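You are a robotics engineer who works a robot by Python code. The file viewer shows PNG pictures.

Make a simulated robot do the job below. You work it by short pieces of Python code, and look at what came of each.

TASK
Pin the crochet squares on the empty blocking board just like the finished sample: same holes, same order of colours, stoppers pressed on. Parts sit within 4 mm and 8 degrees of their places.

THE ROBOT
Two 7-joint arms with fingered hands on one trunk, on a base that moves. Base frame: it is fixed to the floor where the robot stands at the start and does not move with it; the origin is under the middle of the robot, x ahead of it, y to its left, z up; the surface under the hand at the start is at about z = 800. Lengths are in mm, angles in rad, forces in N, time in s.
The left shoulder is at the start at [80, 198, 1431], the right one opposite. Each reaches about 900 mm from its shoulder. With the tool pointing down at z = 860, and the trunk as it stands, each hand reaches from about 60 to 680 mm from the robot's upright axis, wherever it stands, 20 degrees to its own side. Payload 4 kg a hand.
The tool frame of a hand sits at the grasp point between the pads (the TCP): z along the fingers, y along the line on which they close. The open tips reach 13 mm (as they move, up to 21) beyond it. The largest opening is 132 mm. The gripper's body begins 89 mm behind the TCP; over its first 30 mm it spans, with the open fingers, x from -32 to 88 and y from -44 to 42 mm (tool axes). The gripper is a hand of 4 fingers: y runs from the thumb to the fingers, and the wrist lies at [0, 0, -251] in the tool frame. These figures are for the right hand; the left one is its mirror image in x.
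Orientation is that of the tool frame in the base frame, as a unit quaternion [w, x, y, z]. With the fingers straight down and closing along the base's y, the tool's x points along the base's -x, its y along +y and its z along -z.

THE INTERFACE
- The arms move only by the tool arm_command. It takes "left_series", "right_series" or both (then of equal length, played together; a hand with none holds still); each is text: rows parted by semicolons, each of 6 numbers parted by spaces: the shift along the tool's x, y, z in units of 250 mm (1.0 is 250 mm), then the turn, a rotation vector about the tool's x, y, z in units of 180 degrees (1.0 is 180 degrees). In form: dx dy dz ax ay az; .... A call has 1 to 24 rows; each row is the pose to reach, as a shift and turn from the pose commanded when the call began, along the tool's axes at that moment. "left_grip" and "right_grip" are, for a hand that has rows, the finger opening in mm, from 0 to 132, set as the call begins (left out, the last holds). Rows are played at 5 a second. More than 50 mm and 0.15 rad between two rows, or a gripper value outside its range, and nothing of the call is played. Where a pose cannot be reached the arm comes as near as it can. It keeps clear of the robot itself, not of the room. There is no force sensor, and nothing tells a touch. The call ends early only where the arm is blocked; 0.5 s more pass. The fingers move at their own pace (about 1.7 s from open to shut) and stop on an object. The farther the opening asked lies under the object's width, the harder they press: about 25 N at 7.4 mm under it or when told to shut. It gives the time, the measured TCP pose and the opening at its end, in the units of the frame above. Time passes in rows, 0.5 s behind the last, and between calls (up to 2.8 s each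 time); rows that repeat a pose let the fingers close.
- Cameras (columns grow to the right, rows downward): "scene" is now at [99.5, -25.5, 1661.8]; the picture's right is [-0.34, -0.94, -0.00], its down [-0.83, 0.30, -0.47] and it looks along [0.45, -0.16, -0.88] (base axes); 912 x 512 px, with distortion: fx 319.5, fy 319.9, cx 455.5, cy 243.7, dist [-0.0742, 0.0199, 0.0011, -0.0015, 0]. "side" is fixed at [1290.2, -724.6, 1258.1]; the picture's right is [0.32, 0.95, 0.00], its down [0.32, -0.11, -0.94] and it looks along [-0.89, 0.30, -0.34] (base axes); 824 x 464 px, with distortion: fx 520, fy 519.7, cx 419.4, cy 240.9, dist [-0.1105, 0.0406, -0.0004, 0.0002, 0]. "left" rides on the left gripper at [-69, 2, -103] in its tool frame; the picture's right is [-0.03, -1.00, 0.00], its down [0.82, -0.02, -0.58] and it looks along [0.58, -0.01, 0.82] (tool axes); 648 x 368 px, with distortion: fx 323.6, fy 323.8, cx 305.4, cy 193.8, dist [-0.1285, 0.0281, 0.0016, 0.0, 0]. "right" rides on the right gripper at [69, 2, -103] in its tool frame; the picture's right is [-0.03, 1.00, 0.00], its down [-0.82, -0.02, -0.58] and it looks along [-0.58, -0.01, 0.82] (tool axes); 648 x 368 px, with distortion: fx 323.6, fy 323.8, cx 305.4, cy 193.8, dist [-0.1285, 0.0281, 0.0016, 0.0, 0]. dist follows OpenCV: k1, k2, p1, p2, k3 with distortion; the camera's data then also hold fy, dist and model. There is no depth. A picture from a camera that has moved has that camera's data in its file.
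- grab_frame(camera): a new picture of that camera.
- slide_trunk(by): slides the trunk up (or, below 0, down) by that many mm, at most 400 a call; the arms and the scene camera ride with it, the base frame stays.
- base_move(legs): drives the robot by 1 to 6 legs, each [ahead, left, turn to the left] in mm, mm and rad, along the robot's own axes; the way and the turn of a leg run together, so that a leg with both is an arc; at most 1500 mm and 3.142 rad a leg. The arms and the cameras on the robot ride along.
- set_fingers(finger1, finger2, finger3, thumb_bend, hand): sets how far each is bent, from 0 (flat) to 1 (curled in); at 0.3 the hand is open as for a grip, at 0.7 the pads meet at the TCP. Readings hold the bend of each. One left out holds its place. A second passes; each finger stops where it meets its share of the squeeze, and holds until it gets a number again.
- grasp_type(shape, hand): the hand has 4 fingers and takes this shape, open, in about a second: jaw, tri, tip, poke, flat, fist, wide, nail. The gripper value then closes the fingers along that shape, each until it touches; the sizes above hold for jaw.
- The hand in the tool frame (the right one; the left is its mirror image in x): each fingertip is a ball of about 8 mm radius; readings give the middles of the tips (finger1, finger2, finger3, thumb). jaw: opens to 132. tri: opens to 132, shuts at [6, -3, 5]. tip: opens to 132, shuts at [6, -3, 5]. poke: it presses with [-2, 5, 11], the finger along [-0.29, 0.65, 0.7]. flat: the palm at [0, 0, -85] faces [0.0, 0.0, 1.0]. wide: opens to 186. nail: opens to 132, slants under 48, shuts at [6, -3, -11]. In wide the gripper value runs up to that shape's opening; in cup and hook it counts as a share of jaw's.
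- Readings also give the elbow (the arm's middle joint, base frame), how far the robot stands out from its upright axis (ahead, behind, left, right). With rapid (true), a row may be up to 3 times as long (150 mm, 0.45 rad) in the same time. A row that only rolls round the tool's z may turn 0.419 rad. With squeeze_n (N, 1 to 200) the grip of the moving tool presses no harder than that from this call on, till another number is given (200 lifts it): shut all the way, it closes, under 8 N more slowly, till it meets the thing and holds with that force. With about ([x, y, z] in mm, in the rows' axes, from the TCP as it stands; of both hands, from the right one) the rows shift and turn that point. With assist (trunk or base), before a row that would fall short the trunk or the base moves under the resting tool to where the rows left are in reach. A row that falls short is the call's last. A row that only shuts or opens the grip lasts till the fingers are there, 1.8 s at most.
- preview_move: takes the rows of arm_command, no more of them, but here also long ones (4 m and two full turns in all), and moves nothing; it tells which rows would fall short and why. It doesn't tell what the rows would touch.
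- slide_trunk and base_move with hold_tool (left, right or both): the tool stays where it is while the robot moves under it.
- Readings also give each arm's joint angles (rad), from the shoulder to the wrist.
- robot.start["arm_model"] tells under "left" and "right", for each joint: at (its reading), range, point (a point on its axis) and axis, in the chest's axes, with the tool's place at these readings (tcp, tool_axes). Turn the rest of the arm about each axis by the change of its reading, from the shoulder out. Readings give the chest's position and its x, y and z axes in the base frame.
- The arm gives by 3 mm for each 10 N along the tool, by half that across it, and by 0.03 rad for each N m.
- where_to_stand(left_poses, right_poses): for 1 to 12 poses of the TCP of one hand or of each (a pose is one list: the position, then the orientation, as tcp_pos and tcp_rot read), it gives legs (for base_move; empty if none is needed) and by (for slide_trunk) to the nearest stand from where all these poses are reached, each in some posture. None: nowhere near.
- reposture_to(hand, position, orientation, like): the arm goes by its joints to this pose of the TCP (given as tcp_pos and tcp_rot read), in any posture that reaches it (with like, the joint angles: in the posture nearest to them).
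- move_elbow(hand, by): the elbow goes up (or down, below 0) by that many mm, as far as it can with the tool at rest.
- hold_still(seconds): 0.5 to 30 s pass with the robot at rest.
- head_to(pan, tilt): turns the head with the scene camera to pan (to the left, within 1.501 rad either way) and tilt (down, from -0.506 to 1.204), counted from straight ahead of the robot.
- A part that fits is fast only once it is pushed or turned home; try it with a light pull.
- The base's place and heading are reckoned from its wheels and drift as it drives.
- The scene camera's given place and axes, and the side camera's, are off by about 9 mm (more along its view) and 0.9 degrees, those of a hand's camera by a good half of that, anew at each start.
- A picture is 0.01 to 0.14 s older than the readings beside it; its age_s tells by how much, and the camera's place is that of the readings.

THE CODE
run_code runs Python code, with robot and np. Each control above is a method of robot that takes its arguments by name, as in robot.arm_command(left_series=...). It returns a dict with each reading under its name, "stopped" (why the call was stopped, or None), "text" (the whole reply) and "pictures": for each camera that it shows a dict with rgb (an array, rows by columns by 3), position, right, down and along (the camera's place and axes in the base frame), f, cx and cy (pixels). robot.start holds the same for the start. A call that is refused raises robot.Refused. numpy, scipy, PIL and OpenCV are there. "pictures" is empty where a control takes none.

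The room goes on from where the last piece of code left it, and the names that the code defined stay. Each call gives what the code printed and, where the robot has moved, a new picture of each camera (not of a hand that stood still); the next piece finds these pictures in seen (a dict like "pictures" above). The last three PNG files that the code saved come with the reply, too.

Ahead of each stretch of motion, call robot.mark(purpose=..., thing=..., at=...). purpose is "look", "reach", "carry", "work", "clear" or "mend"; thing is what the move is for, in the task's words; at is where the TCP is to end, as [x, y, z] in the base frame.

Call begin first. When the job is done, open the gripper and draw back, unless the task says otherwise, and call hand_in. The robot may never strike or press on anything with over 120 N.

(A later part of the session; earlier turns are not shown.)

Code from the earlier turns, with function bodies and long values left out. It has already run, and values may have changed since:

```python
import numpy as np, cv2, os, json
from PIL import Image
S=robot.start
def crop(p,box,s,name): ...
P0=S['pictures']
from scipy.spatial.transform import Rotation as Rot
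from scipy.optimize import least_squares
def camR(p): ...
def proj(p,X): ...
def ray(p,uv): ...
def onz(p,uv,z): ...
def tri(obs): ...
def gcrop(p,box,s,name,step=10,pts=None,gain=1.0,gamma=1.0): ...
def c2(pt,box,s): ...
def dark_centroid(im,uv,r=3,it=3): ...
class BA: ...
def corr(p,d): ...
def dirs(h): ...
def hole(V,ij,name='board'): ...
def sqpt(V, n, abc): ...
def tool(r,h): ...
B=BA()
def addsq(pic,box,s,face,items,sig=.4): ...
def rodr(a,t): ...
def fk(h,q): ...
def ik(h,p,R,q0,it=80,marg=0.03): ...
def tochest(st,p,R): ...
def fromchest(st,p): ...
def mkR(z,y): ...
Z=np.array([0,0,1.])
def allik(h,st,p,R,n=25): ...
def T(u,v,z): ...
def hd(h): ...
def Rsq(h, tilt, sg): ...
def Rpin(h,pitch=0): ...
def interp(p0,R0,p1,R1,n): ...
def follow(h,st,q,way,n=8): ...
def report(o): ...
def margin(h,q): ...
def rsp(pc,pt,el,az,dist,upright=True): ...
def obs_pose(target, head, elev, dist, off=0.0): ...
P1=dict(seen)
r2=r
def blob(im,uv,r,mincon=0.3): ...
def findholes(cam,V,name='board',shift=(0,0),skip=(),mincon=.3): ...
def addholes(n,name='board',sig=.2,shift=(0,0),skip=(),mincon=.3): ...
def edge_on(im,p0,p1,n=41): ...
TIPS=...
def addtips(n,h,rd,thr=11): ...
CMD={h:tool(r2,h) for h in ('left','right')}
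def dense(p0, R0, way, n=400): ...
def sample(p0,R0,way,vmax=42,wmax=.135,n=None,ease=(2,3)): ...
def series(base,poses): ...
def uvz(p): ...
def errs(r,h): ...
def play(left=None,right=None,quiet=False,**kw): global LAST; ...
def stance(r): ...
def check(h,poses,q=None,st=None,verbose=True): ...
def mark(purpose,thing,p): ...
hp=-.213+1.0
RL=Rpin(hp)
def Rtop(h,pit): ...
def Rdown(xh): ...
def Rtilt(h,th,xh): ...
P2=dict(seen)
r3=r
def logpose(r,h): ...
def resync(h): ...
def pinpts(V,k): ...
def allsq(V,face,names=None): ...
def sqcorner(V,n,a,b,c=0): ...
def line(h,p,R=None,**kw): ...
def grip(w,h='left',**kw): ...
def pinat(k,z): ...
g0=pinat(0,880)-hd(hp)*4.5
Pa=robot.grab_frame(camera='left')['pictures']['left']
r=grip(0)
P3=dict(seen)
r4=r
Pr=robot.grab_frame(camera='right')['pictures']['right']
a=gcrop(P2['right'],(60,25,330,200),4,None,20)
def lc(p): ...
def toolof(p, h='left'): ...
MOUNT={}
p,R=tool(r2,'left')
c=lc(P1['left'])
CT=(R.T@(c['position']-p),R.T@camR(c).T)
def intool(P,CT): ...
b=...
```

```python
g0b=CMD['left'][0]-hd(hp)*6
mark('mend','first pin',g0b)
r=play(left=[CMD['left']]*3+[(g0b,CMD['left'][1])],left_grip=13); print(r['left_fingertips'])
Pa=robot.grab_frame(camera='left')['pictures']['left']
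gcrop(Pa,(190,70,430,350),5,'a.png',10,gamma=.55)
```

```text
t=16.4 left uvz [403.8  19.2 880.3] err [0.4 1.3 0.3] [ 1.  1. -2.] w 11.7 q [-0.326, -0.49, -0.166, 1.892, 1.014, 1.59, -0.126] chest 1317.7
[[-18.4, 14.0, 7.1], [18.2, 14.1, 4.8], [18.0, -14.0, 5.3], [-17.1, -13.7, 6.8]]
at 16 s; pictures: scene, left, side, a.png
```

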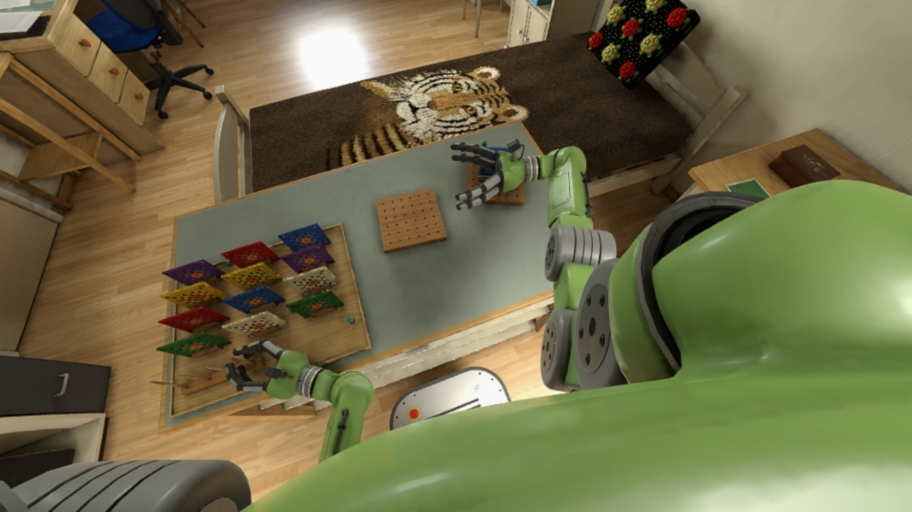

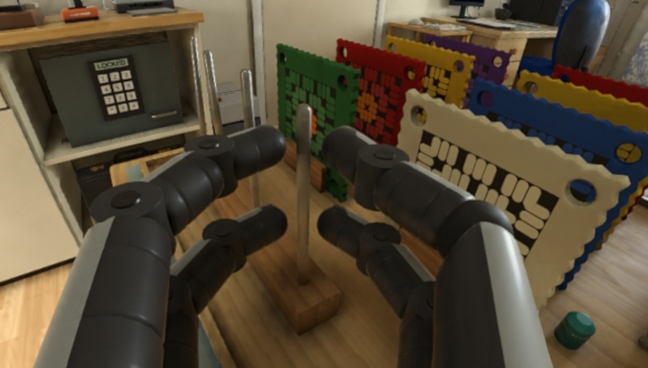

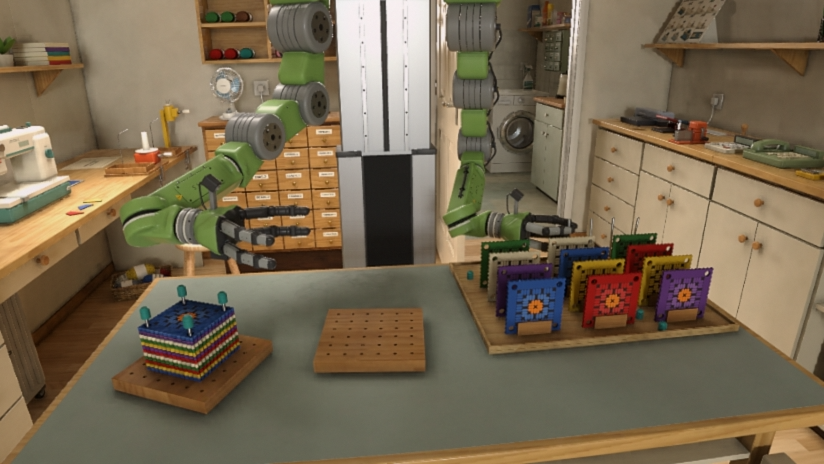

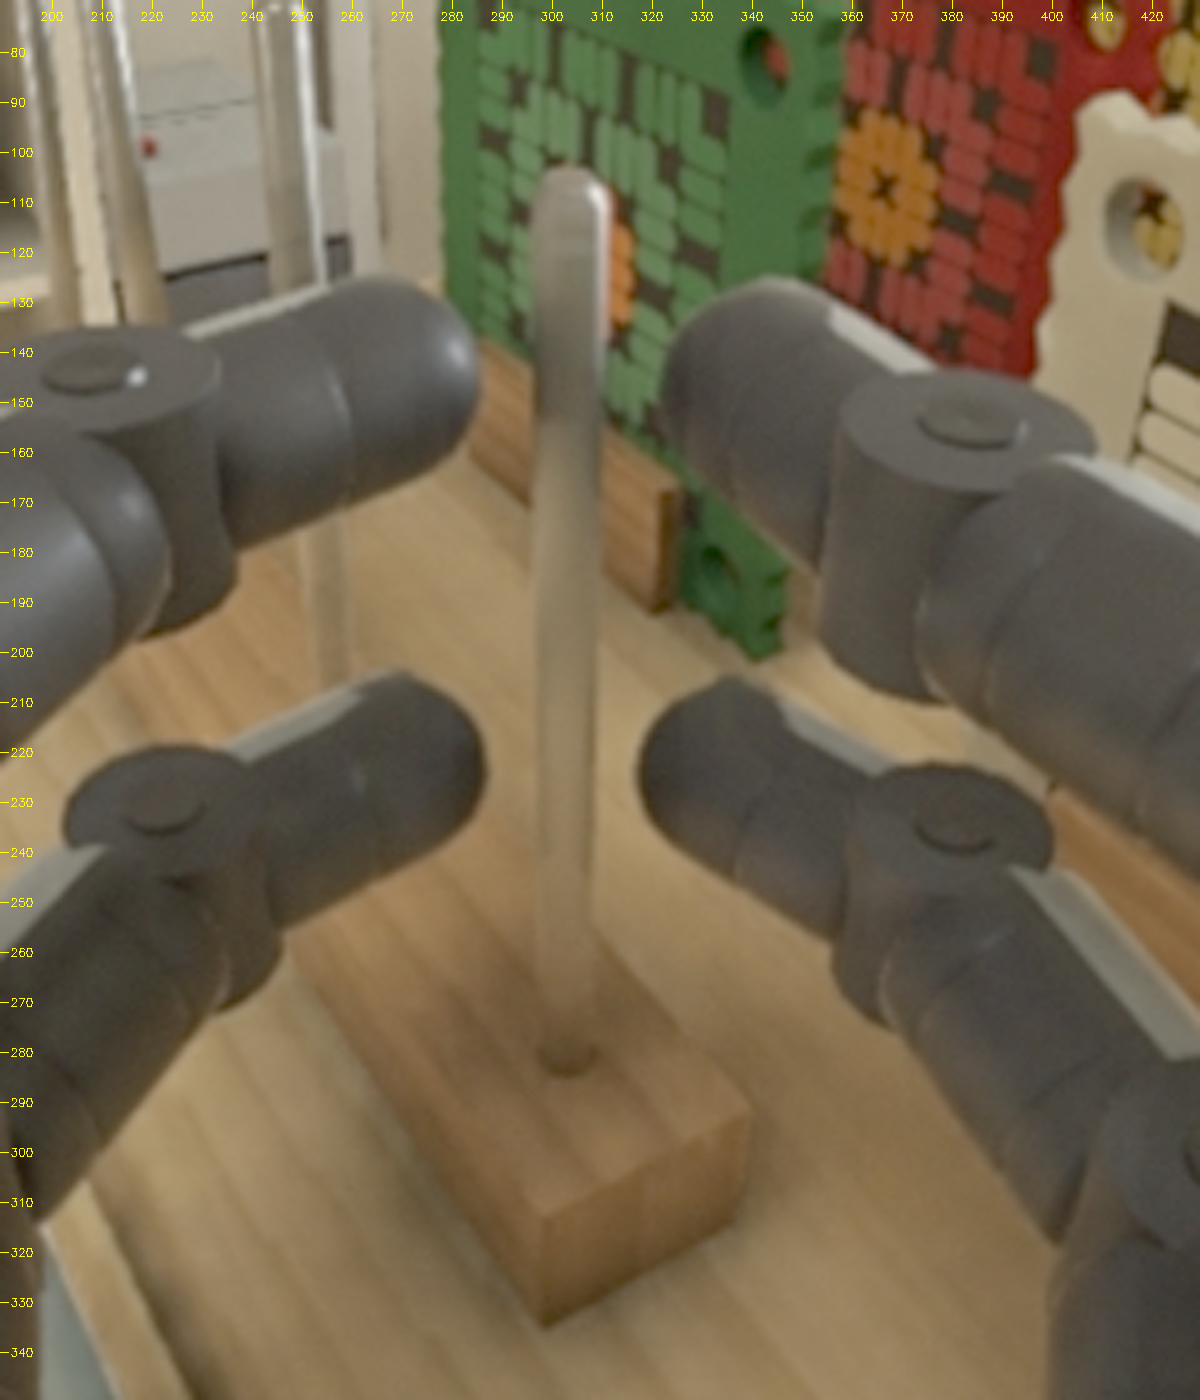

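```python
P4=dict(seen); r5=r
MOUNT={'left':(Rot.from_rotvec([-.4770,.48985,-1.5413]).as_matrix(),np.array([-69,1.6,-102.9])),'right':(Rot.from_rotvec([-.4770,-.48985,1.5413]).as_matrix(),np.array([69,1.6,-102.9]))}
def withpose(P,h,p,R):
    q=dict(P); q['position']=p+R@MOUNT[h][1]; q['right'],q['down'],q['along']=(R@MOUNT[h][0]).T; return q
def avgpose(*poses): return np.mean([a[0] for a in poses],0),Rot.from_matrix([a[1] for a in poses]).mean().as_matrix()
def tcam(P,h='left',V=None): return corr(withpose(P,h,np.zeros(3),np.eye(3)),(V or B.val)['m_'+h])
B.extra=[]
for n in [n for n in B.val if n.startswith('tip_')]: del B.val[n],B.prior[n]
def addtips(key,P,h,half,thr=8,span=(-1.2,1.2)):
    cam=tcam(P,h); allp=[]; nm='tip_'+key; B.par(nm,[half,half,5],[.5,.5,.25])
    for k in range(4):
        sx,sy=np.sign(TIPS[h][k][:2]); X=np.array([18*sx,half*sy,5]); c=proj(cam,X)[0]
        ax=proj(cam,X+np.array([0,-sy*(0 if half>50 else 5),5]))[0]-c; a0=np.arctan2(ax[1],ax[0]); pts=[]
        for a in a0+np.linspace(*span,15):
            d=np.array([np.cos(a),np.sin(a)])
            rs=np.arange(12,40,.5); dd=np.linalg.norm(np.cross(ray(cam,c+rs[:,None]*d),X-cam['position']),axis=1); r0=np.interp(8,dd,rs)
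            e,g=edge_on(cam['rgb'],c+d*(r0-5),c+d*(r0+5))
            if g>thr and np.linalg.norm(e-c-d*r0)<3.2: pts.append(e)
        if len(pts)<4: continue
        pts=np.array(pts); allp+=list(pts)
        def ex(V,C,pts=pts,sx=sx,sy=sy):
            q=tcam(P,h,V); X=np.array([18*sx,V[nm][int(sy>0)]*sy,V[nm][2]])
            return (np.linalg.norm(np.cross(ray(q,pts),X-q['position']),axis=1)-V['tipr'][0])/.3
        B.extra.append(ex)
    return np.array(allp)
addtips('L1',P1['left'],'left',74); addtips('R1',P1['right'],'right',74)
a=addtips('L2',P2['left'],'left',23,span=(-.7,.9)); b=addtips('L4',Pa,'left',14.2,span=(-.7,.9))
for n,h,rd,P in (('L0','left',S,P0),('R0','right',S,P0),('L1','left',r2,P1),('R1','right',r2,P1),('L2','left',r3,P2),('R2','right',r3,P2)):
    B.pics[n]=(withpose(P[h],h,*avgpose(toolof(P[h],h),tool(rd,h))),)+B.pics[n][1:]
    B.prior['n_'+n]=(np.zeros(6),np.array([.5]*3+[.002]*3))
B.solve(); B.show('m_l','m_r','tip','board','bz','sqz','pinz'); print(tcam(Pa)['position'])
gcrop(Pa,(220,100,390,260),5,'a.png',10,pts=b,gamma=.55); gcrop(P2['left'],(200,100,410,260),5,'b.png',10,pts=a,gamma=.55)
def atx(q,uv,x):
    v=ray(q,uv)[0]; return q['position']+v*(x-q['position'][0])/v[0]
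q=tcam(Pa); pz=B.val['pinz']
print('first try',atx(q,c2((518,850),(130,0),3),880.7-pz[0]),atx(q,c2((533,305),(130,0),3),880.7-pz[1]))
print('now',atx(q,c2((566,1054),(190,70),5),880.4-pz[0]),atx(q,c2((573,182),(190,70),5),880.4-pz[1]))
```

```text
rms 0.68 n 892 prior 53.2 of 171
m_left [ 2.661 -3.471  0.764 -0.004  0.013  0.003] +- [0.281 0.226 0.268 0.002 0.001 0.001]
m_right [-0.906 -1.081  8.647 -0.006  0.007  0.004] +- [0.379 0.241 0.339 0.001 0.001 0.001]
board [ 555.97  -550.515   -0.314] +- [0.366 0.363 0.001]
bz [820.184] +- [0.295]
sqz [855.187] +- [0.323]
pinz [824.483 915.656] +- [0.472 0.332]
tipr [7.933] +- [0.072]
tip_L1 [73.079 73.129  4.847] +- [0.255 0.256 0.168]
tip_R1 [73.125 73.223  4.818] +- [0.356 0.336 0.229]
tip_L2 [22.504 22.801  5.094] +- [0.221 0.221 0.17 ]
tip_L4 [14.268 14.261  4.927] +- [0.22  0.218 0.171]
[ -71.46   -1.   -100.27]
first try [56.22 -0.77  4.82] [-34.96  -1.06   6.45]
now [55.92 -1.01  6.19] [-35.26  -0.1    0.86]
at 16 s; pictures: a.png, b.png
```

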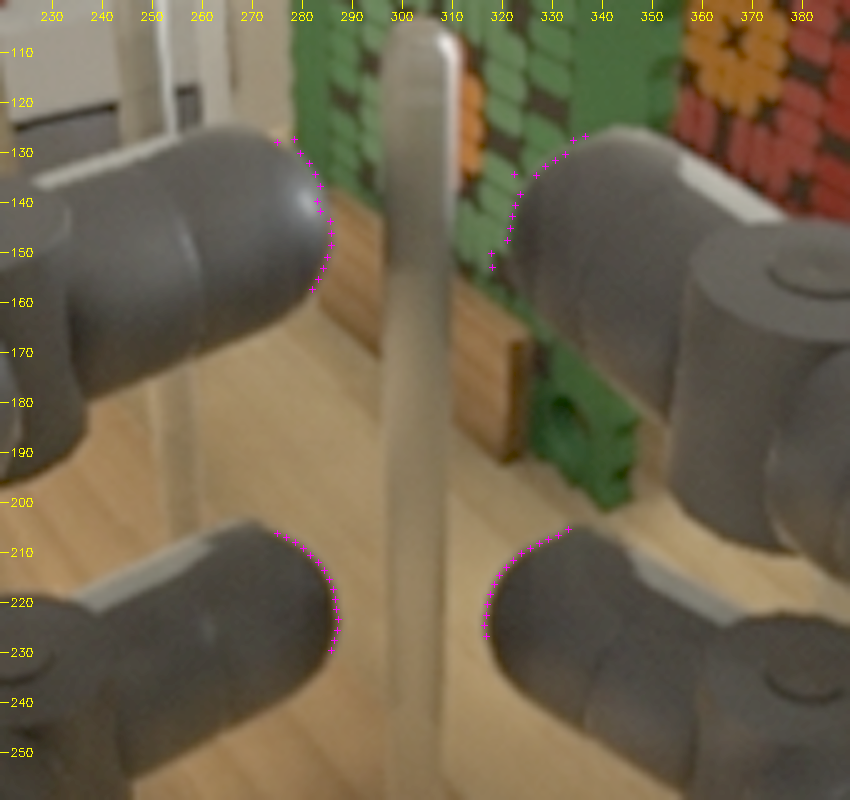

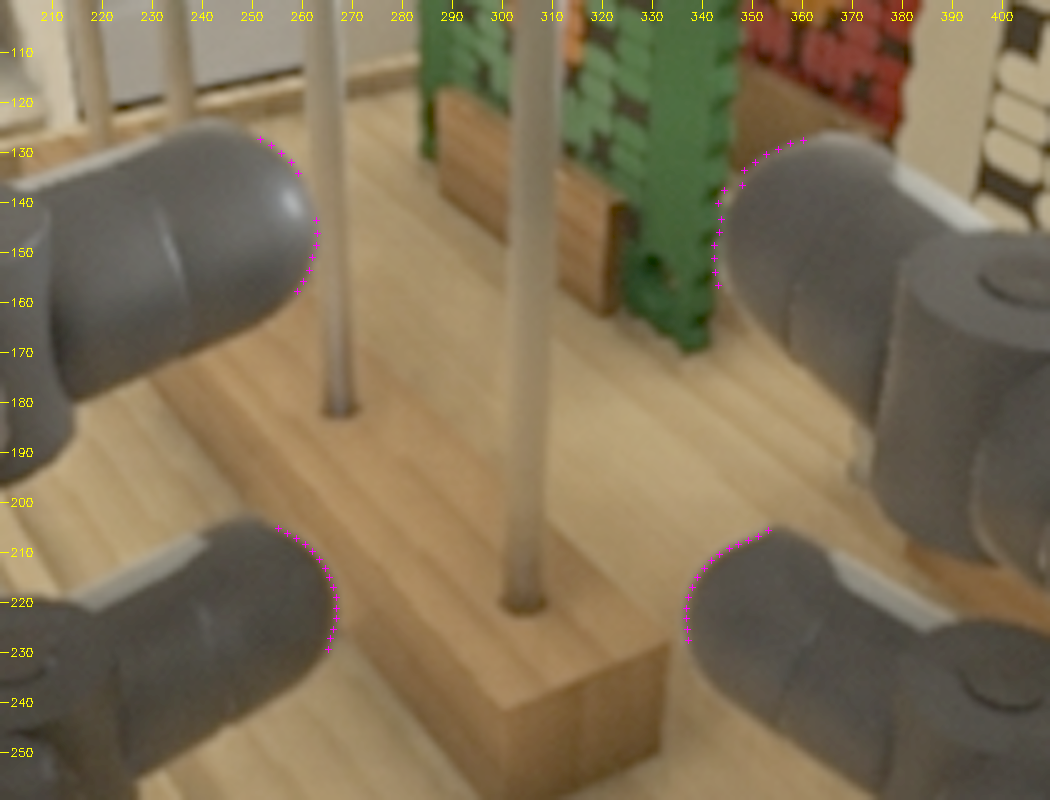

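```python
p,R=CMD['left']; g0c=p-hd(hp)*3.0+R[:,1]*(-.5)
mark('mend','first pin',g0c)
r=play(left=[(g0c,Rpin(hp,-.05))]*2)
Pa=robot.grab_frame(camera='left')['pictures']['left']
r=grip(3); print(r['left_fingertips'],r['left_bend'])
Pb=robot.grab_frame(camera='left')['pictures']['left']
r=robot.hold_still(seconds=1.5); print(r['left_fingertips'],r['left_gripper_width'])
Pc=robot.grab_frame(camera='left')['pictures']['left']
Image.fromarray(np.hstack([gcrop(P,(250,80,360,320),4,None,10,gamma=.55) for P in (Pa,Pb,Pc)])).save('a.png')
```

```text
t=16.9 left uvz [402.9  16.6 881.2] err [0.7 1.6 1.2] [ 2. -1. -0.] w 11.7 q [-0.344, -0.468, -0.178, 1.847, 0.942, 1.642, -0.101] chest 1317.7
t=18.0 left uvz [403.2  17.3 879.9] err [ 1.1  2.3 -0.1] [-1. -2. -6.] w 5.8 q [-0.339, -0.466, -0.178, 1.845, 0.944, 1.637, -0.098] chest 1317.7
[[-18.0, 6.9, 4.1], [17.6, 6.7, 2.8], [18.4, -6.7, 3.2], [-18.9, -7.2, 3.3]] [0.71, 0.71, 0.71, 0.69]
[[-18.0, 6.9, 4.1], [18.4, 8.4, 3.4], [18.4, -6.7, 3.2], [-18.9, -7.2, 3.3]] 6.2
at 19 s; pictures: scene, left, side, a.png
```

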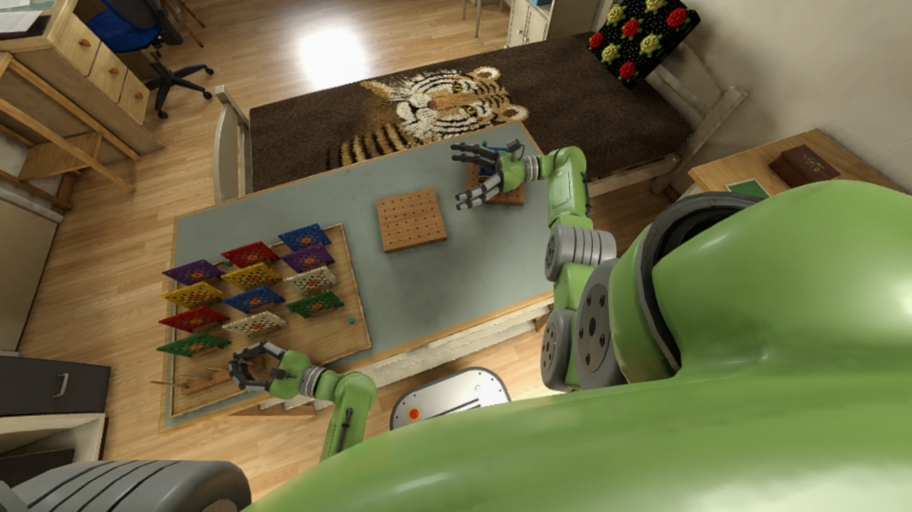

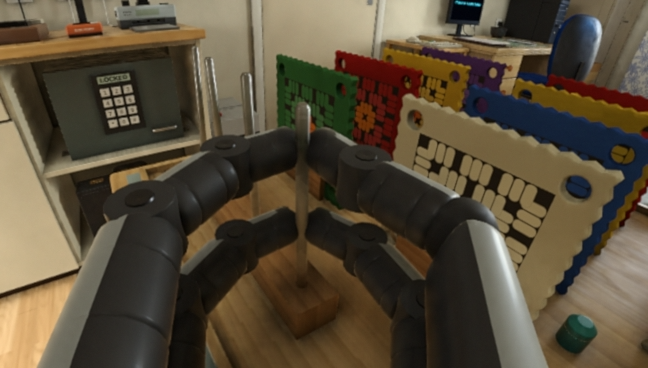

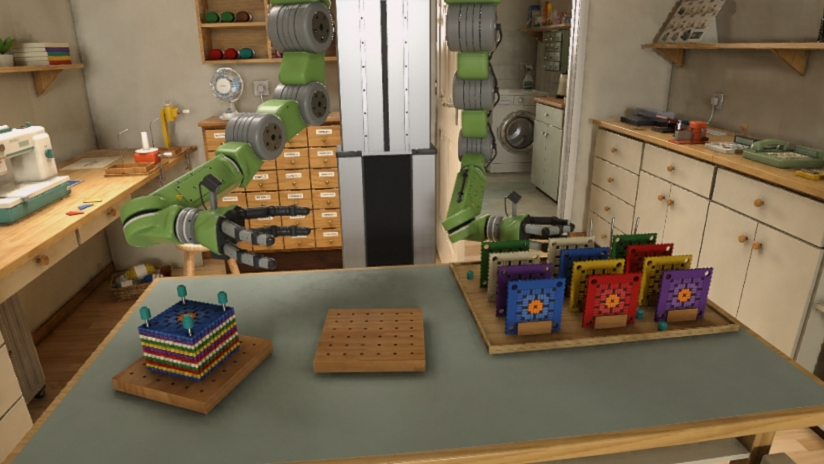

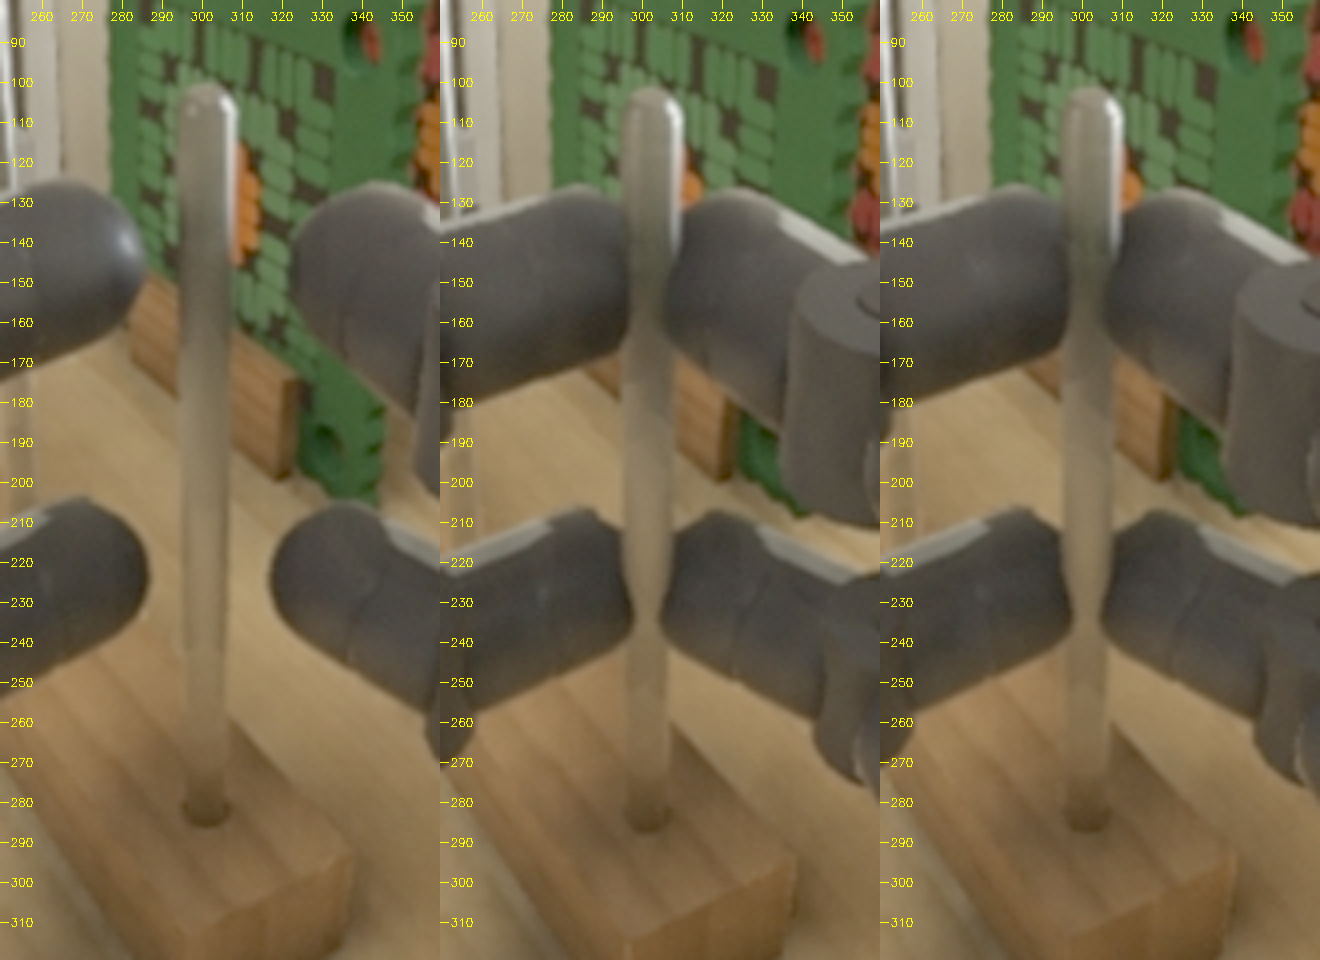

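```python
p,R=CMD['left']; up=p-R[:,0]*36
mark('carry','first pin',hole(B.val,(4,4))[0]+Z*60)
r=play(left=line('left',up,vmax=10)); print(r['left_fingertips']); logpose(r,'left')
Pd=robot.grab_frame(camera='left')['pictures']['left']
Image.fromarray(np.hstack([gcrop(P,(250,80,360,350),4,None,10,gamma=.55) for P in (Pc,Pd)])).save('a.png')
```

```text
t=21.2 left uvz [401.6  15.5 915.6] err [ 0.4  2.  -0.4] [-0. -1. -2.] w 3.9 q [-0.361, -0.534, -0.138, 1.972, 0.967, 1.648, -0.206] chest 1318.0
[[-18.0, 8.9, 5.0], [18.4, 9.3, 5.3], [18.0, -9.2, 4.7], [-18.2, -9.7, 4.8]]
at 21 s; pictures: scene, left, side, a.png
```

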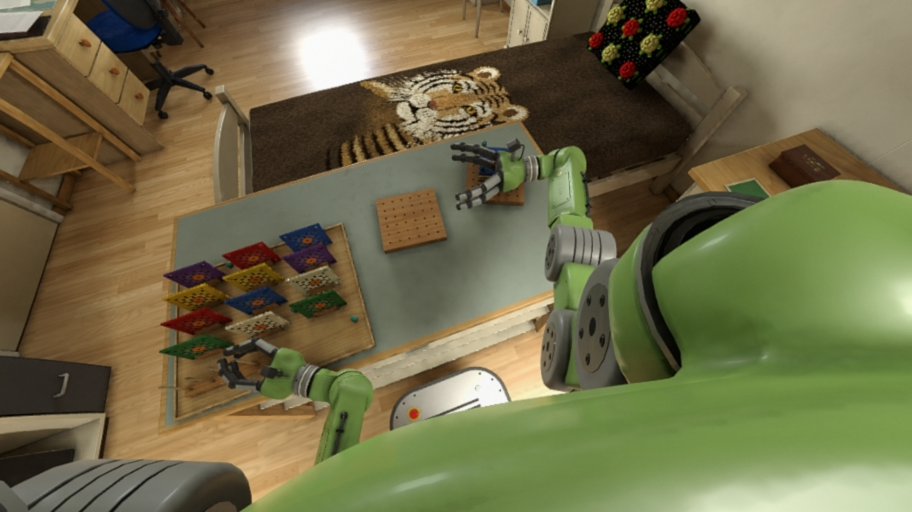

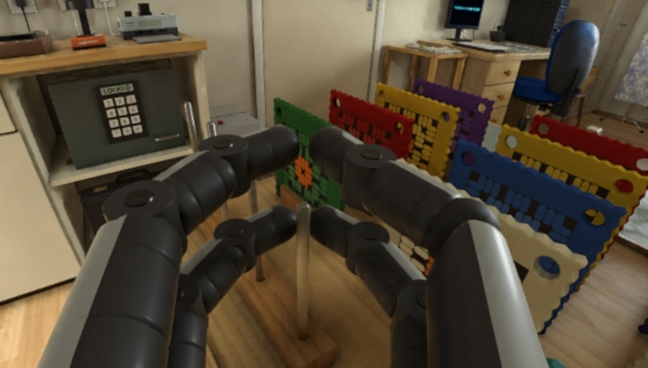

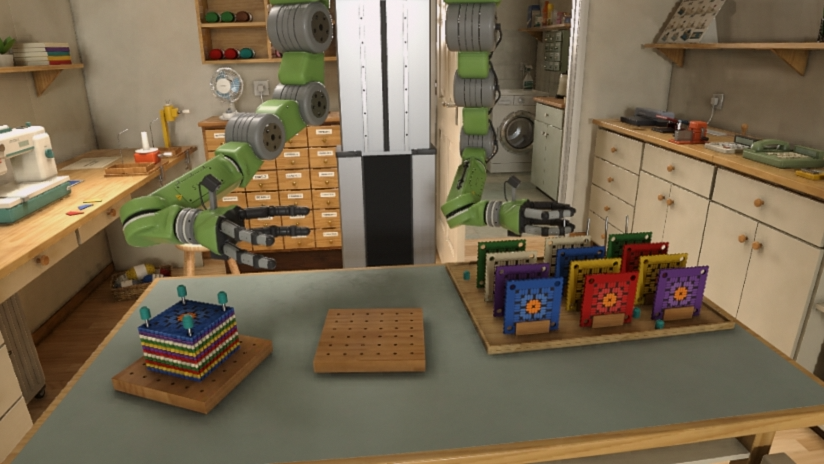

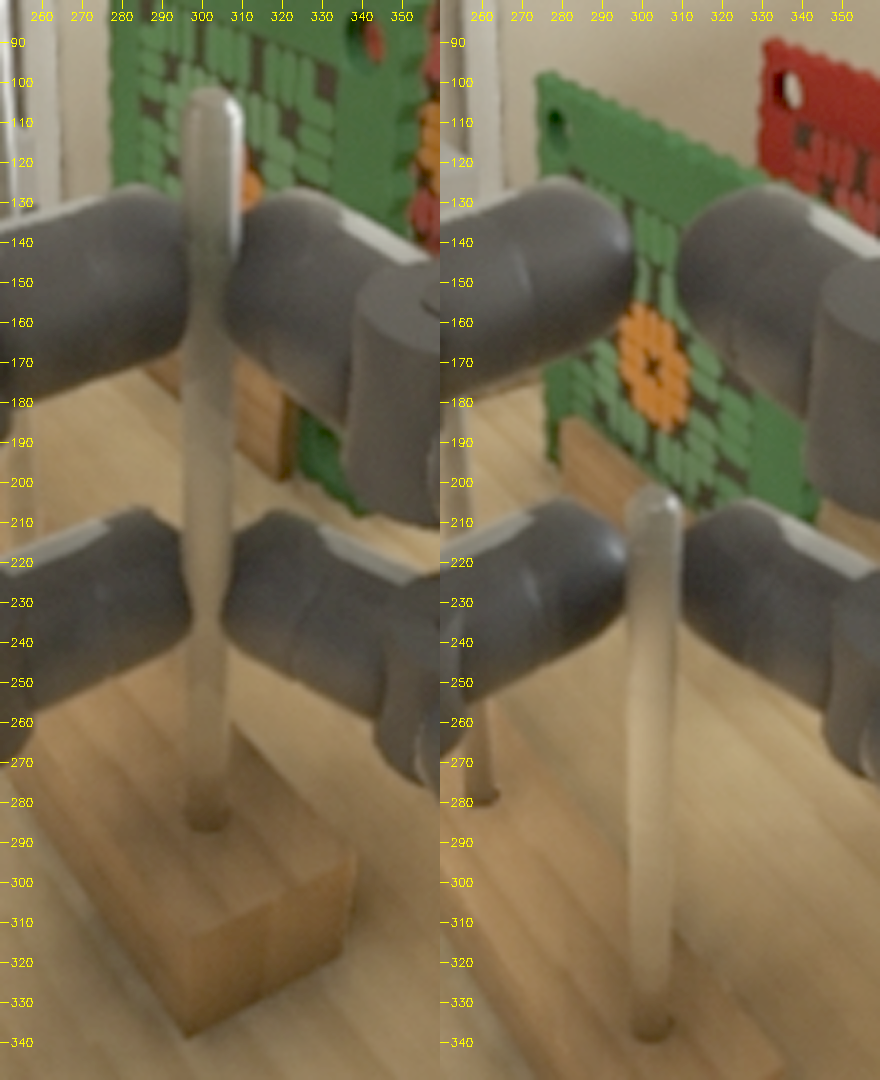

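```python
P5=dict(seen); r6=r
Pr=robot.grab_frame(camera='right')['pictures']['right']
gcrop(Pd,(150,80,450,368),4.5,'a.png',10,gamma=.55)
a=gcrop(P2['side'],(440,200,760,370),4,None,20); b=gcrop(P5['side'],(440,200,760,370),4,None,20); Image.fromarray(np.vstack([a,b])).save('b.png')
a=gcrop(P2['right'],(60,25,330,200),4,None,20); b=gcrop(Pr,(60,25,330,200),4,None,20); Image.fromarray(np.vstack([a,b])).save('c.png')
print(r['text'])
```

```text
time: 21.2
left_tcp_pos: [395.8, -69.7, 915.6]
left_tcp_rot: [0.67, -0.264, 0.637, 0.277]
left_gripper_width: 3.9
left_shape: jaw
left_bend: [0.69, 0.69, 0.69, 0.69]
left_fingertips: [[-18.0, 8.9, 5.0], [18.4, 9.3, 5.3], [18.0, -9.2, 4.7], [-18.2, -9.7, 4.8]]
left_joint angles: [-0.361, -0.534, -0.138, 1.972, 0.967, 1.648, -0.206]
left_elbow: [-23.0, -94.5, 1022.9]
right_tcp_pos: [490.9, -670.5, 986.1]
right_tcp_rot: [-0.355, 0.62, 0.373, 0.592]
right_gripper_width: 131.8
right_shape: jaw
right_bend: [0.3, 0.3, 0.3, 0.3]
right_fingertips: [[18.1, 74.2, 5.3], [-18.4, 74.7, 4.8], [-16.9, -73.5, 4.9], [17.3, -73.5, 4.7]]
right_joint angles: [0.552, 0.101, 0.956, 0.298, 2.307, -2.307, 0.609]
right_elbow: [162.4, -690.6, 1098.8]
left joints allow a turn about the tool's z of: [2.793, -3.142]
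trunk travel left (down, up): [-730.0, 110.0]
robot x, y, heading: [-5.9, -358.3, -0.209]
stands out: [635.0, 275.0, 384.0, 502.0]
chest position: [-4.6, -358.3, 1318.0]
chest axes: [[0.9782, -0.2078, -0.0011], [0.2078, 0.9782, 0.0004], [0.0009, -0.0006, 1.0]]
head pan, tilt: [-0.351, 1.075]
at 21 s; pictures: a.png, b.png, c.png
```

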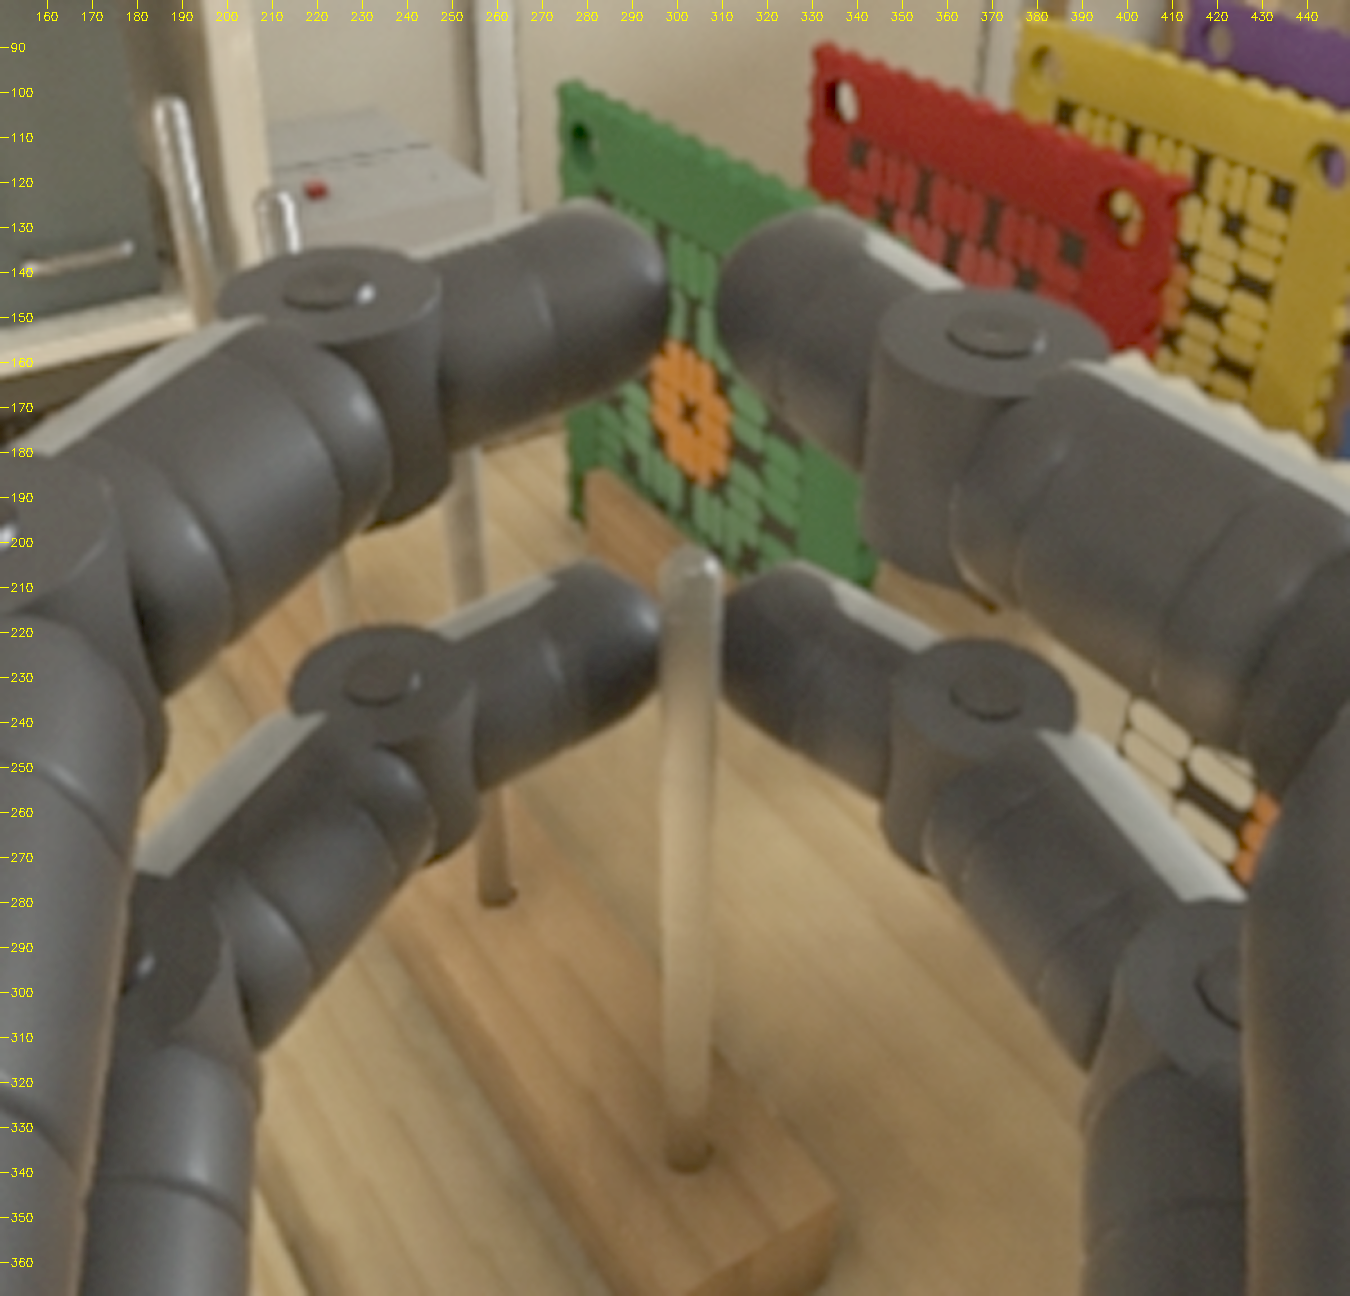

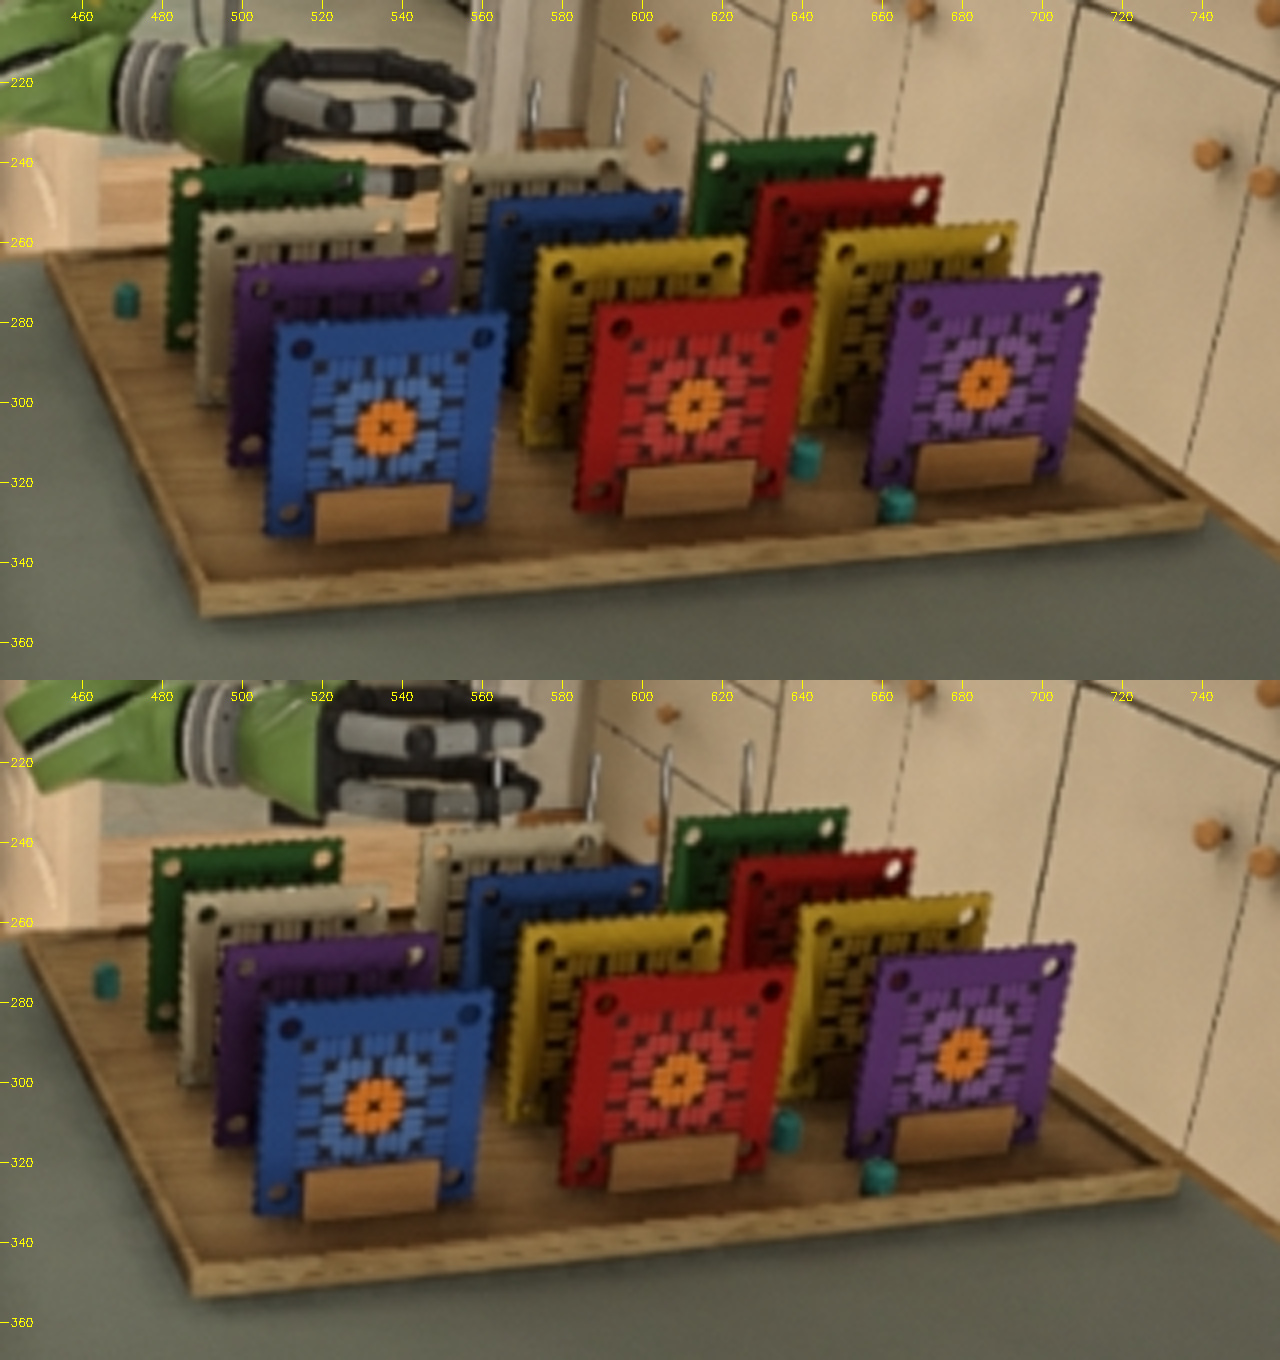

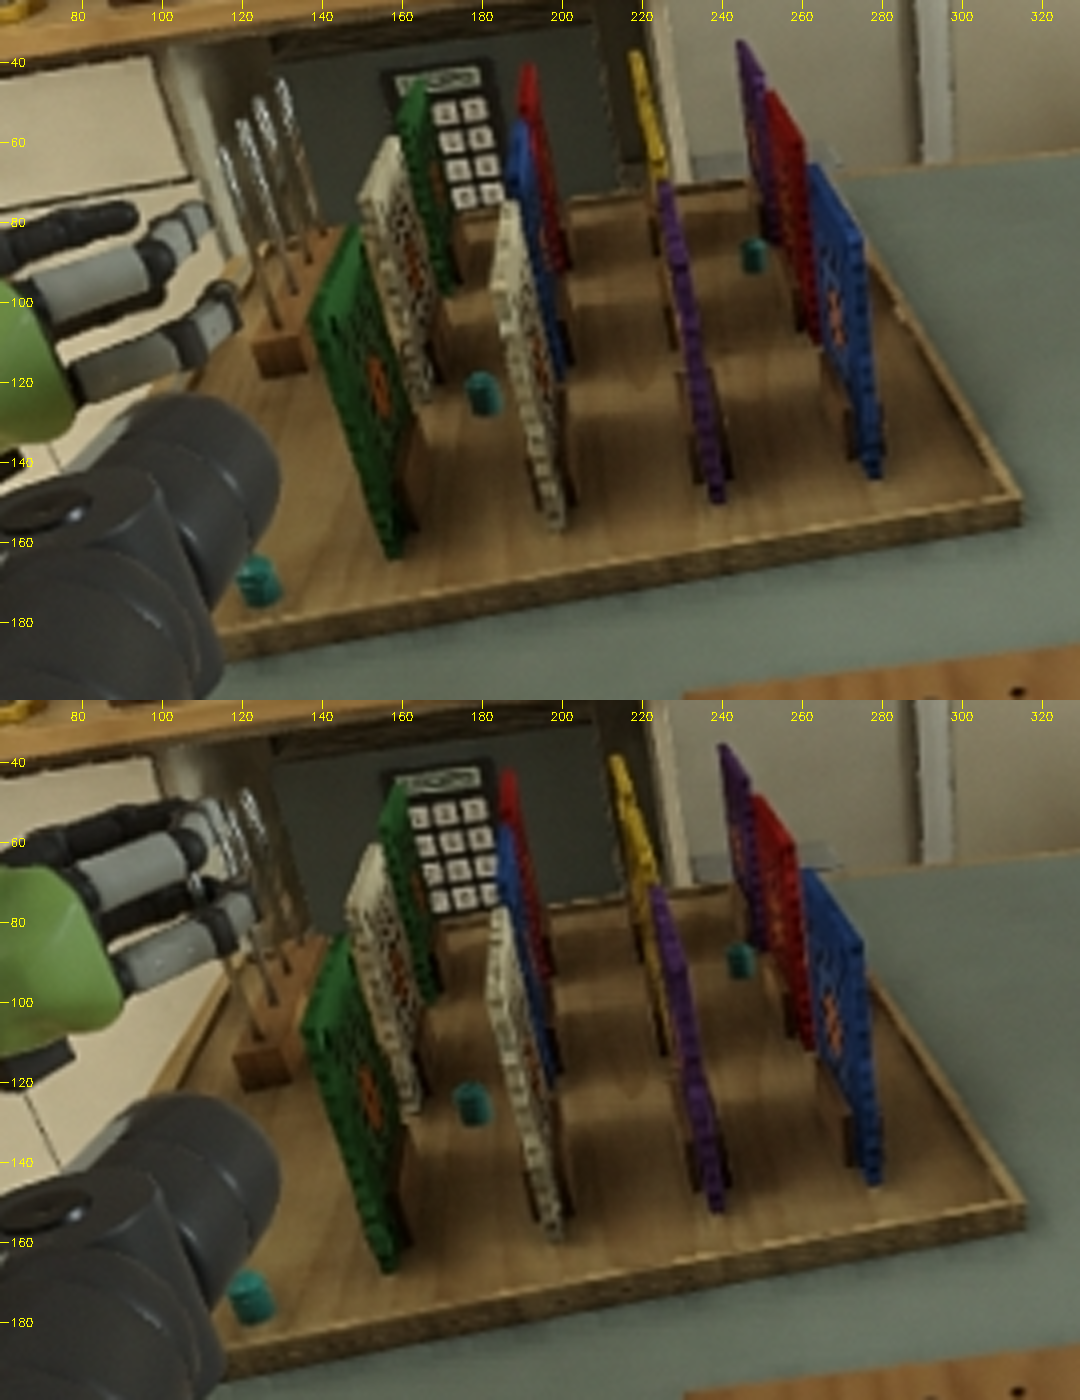

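```python
print(os.listdir('.')[:20])
def track(im0,im1,uv,r=5,s=10,guess=(0,0)):
    up=4; u,v=uv
    a=cv2.getRectSubPix(im0.astype(np.float32),(2*r+1,2*r+1),(float(u),float(v)))
    b=cv2.getRectSubPix(im1.astype(np.float32),(2*(r+s)+1,2*(r+s)+1),(float(u+guess[0]),float(v+guess[1])))
    a=cv2.resize(a,None,fx=up,fy=up,interpolation=cv2.INTER_CUBIC); b=cv2.resize(b,None,fx=up,fy=up,interpolation=cv2.INTER_CUBIC)
    m=cv2.matchTemplate(b,a,cv2.TM_CCOEFF_NORMED); y,x=np.unravel_index(m.argmax(),m.shape); dx=dy=0
    if 0<x<m.shape[1]-1: dx=.5*(m[y,x-1]-m[y,x+1])/(m[y,x-1]-2*m[y,x]+m[y,x+1])
    if 0<y<m.shape[0]-1: dy=.5*(m[y-1,x]-m[y+1,x])/(m[y-1,x]-2*m[y,x]+m[y+1,x])
    return np.array([u+guess[0]+(x+dx)/up-s,v+guess[1]+(y+dy)/up-s]),m.max()
V=B.val; TC=T(540,0,0)
def trayT(x,X): return (np.atleast_2d(X)-TC)@Rot.from_euler('z',x[2]).as_matrix().T+TC+np.r_[x[:2],0]
def trayfit(side,right,x0):
    ob=[]
    for cam,im0,im1,X in ((B.cam('side'),P2['side']['rgb'],side['rgb'],np.vstack([sqpt(V,f'sq{c}3',[(0,0,1)]) for c in range(3)]+[sqcorner(V,f'{c}3',a,b) for c in range(3) for a,b in((1,1),(-1,-1))]+[sqcorner(V,n,a,1) for n,a in (('00',-1),('20',1),('21',1),('22',1))])),
                      (B.cam('R2'),P2['right']['rgb'],right['rgb'],np.vstack([sqcorner(V,n,-1,-1) for n in ('00','01','02','03')]+[sqcorner(V,n,1,1) for n in ('23','22','03')]))):
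        for Xi in X:
            u0=proj(cam,Xi)[0]; u1,sc=track(im0,im1,u0,5,6,proj(cam,trayT(x0,Xi))[0]-u0)
            if sc>.85: ob.append((cam,Xi,u1))
    f=lambda x:np.concatenate([proj(c,trayT(x,X))[0]-u for c,X,u in ob])
    s=least_squares(f,x0,loss='soft_l1',f_scale=.4,x_scale=[1,1,.005]); print(len(ob),np.sqrt((s.fun**2).mean())); return s.x
TR=trayfit(P5['side'],Pr,np.array([-6,-6,.02])); print(TR,np.degrees(TR[2]),uvz(np.r_[TR[:2],0]))
for k in range(4): print(uvz(trayT(TR,pinpts(V,k)[0])[0]))
c=lc(Pd); print('pin0 base',uvz(onz(c,c2((688,1150),(150,80),4.5),824.5)[0]),'top',uvz(onz(c,c2((692,562),(150,80),4.5),915.6)[0]),'pin1 base',uvz(onz(c,c2((496,893),(150,80),4.5),824.5)[0]))
sd=B.cam('side')
print('pin0 top',[uvz(x) if i==0 else x for i,x in enumerate(tri([(c,c2((692,562),(150,80),4.5)),(sd,(563.6,219.6))]))])
for name,p in (('pin0',T(403,-3,910)),('pin0 up',T(403,-3,950)),('pin3',T(400,147,910)),('pin3 up',T(400,147,950)),('far right',T(692,-480,915)),('far right up',T(692,-480,945))):
    q,e=ik('left',*tochest(stance(r6),p,Rsq(-.213,0,-1)),[0.3,0.,0.8,1.2,2.1,2.5,-1.2],200); print(name,round(e*300,1),q)
a=gcrop(P4['side'],(545,205,605,245),12,None,5); b=gcrop(P5['side'],(545,205,605,245),12,None,5); Image.fromarray(np.vstack([a,b])).save('a.png')
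```

```text
['now.json', '.link', '.new', 'a.png', '.mark', 'c.png', '.shown', 'printed.txt', 'pics', 'b.png']
19 0.1536209631572939
[-7.73 -6.71  0.03] 1.519898716290088 [-6.13 -8.19  0.  ]
[401.83  14.16 824.48]
[400.7   64.25 824.48]
[399.7  114.35 824.48]
[398.65 163.86 824.48]
pin0 base [403.6  17.1 824.5] top [398.73  11.67 915.6 ] pin1 base [402.01  67.21 824.5 ]
pin0 top [array([397.93,   9.06, 914.91]), [array([1.9, 5.7]), array([ 0.7, -0.8])]]
pin0 0.0 [ 0.53 -0.71  1.21  1.51  1.97  2.72 -1.7 ]
pin0 up 0.0 [ 0.53 -0.82  1.48  1.4   1.88  2.82 -1.79]
pin3 0.1 [ 0.87 -0.31  1.14  1.15  2.06  2.62 -1.96]
pin3 up 0.0 [ 0.87 -0.36  1.35  1.04  1.95  2.75 -2.07]
far right 4.9 [-0.55  1.27 -0.17  0.39  2.58  1.8  -0.02]
far right up 0.1 [-0.55  1.3  -0.16  0.42  2.54  1.89 -0.06]
at 21 s; pictures: a.png
```

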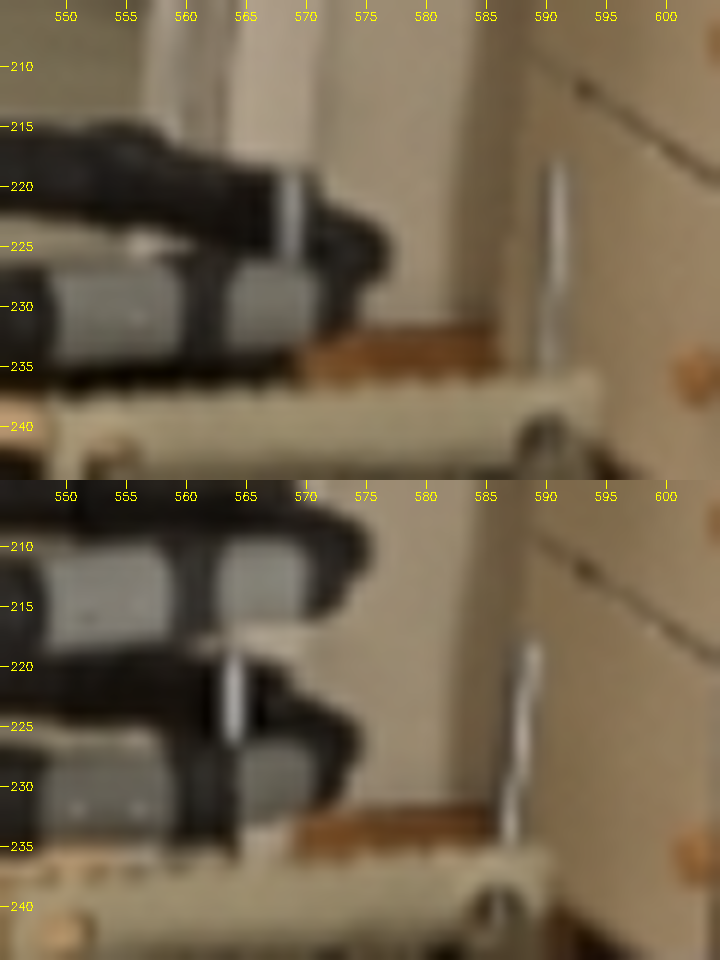

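```python
print(os.listdir('pics')[:60])
pts=trayT(TR,np.vstack([allsq(V,-1)]+[pinpts(V,k) for k in range(4)]))
gcrop(Pd,(150,70,648,368),2.8,'a.png',10,gamma=.6,pts=proj(lc(Pd),pts))
print(toolof(Pd)[0],tool(r6,'left')[0],CMD['left'][0])
print(Rot.from_matrix(toolof(Pd)[1]@CMD['left'][1].T).as_rotvec()*1000,Rot.from_matrix(tool(r6,'left')[1]@CMD['left'][1].T).as_rotvec()*1000)
```

```text
['001_scene.png', '014_left.png', '001_right.png', '012_side.png', '025_left.png', '019_side.png', '004_right.png', '012_right.png', '019_scene.json', '004_right.json', '000_scene.png', '030_right.json', '000_left.json', '016_left.json', '006_scene.png', '028_left.png', '029_scene.png', '001_right.json', '000_left.png', '008_left.png', '004_side.json', '028_left.json', '006_left.json', '008_side.json', '010_left.json', '021_left.json', '029_right.json', '019_right.png', '000_scene.json', '013_right.json', '015_left.png', '029_side.json', '029_left.png', '004_left.json', '004_left.png', '004_side.png', '029_right.png', '029_side.png', '006_side.json', '001_side.png', '001_side.json', '026_scene.png', '018_left.png', '006_left.png', '008_left.json', '012_left.png', '026_scene.json', '026_right.json', '000_right.png', '023_left.json', '025_left.json', '006_side.png', '023_left.png', '001_left.png', '010_left.png', '006_scene.json', '029_left.json', '001_left.json', '018_left.json', '026_right.png']
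[395.66 -68.64 915.65] [395.8 -69.7 915.6] [395.01 -71.57 915.96]
[-0.33 -1.91 -1.54] [-0.52 -0.7  -2.12]
at 21 s; pictures: a.png
```

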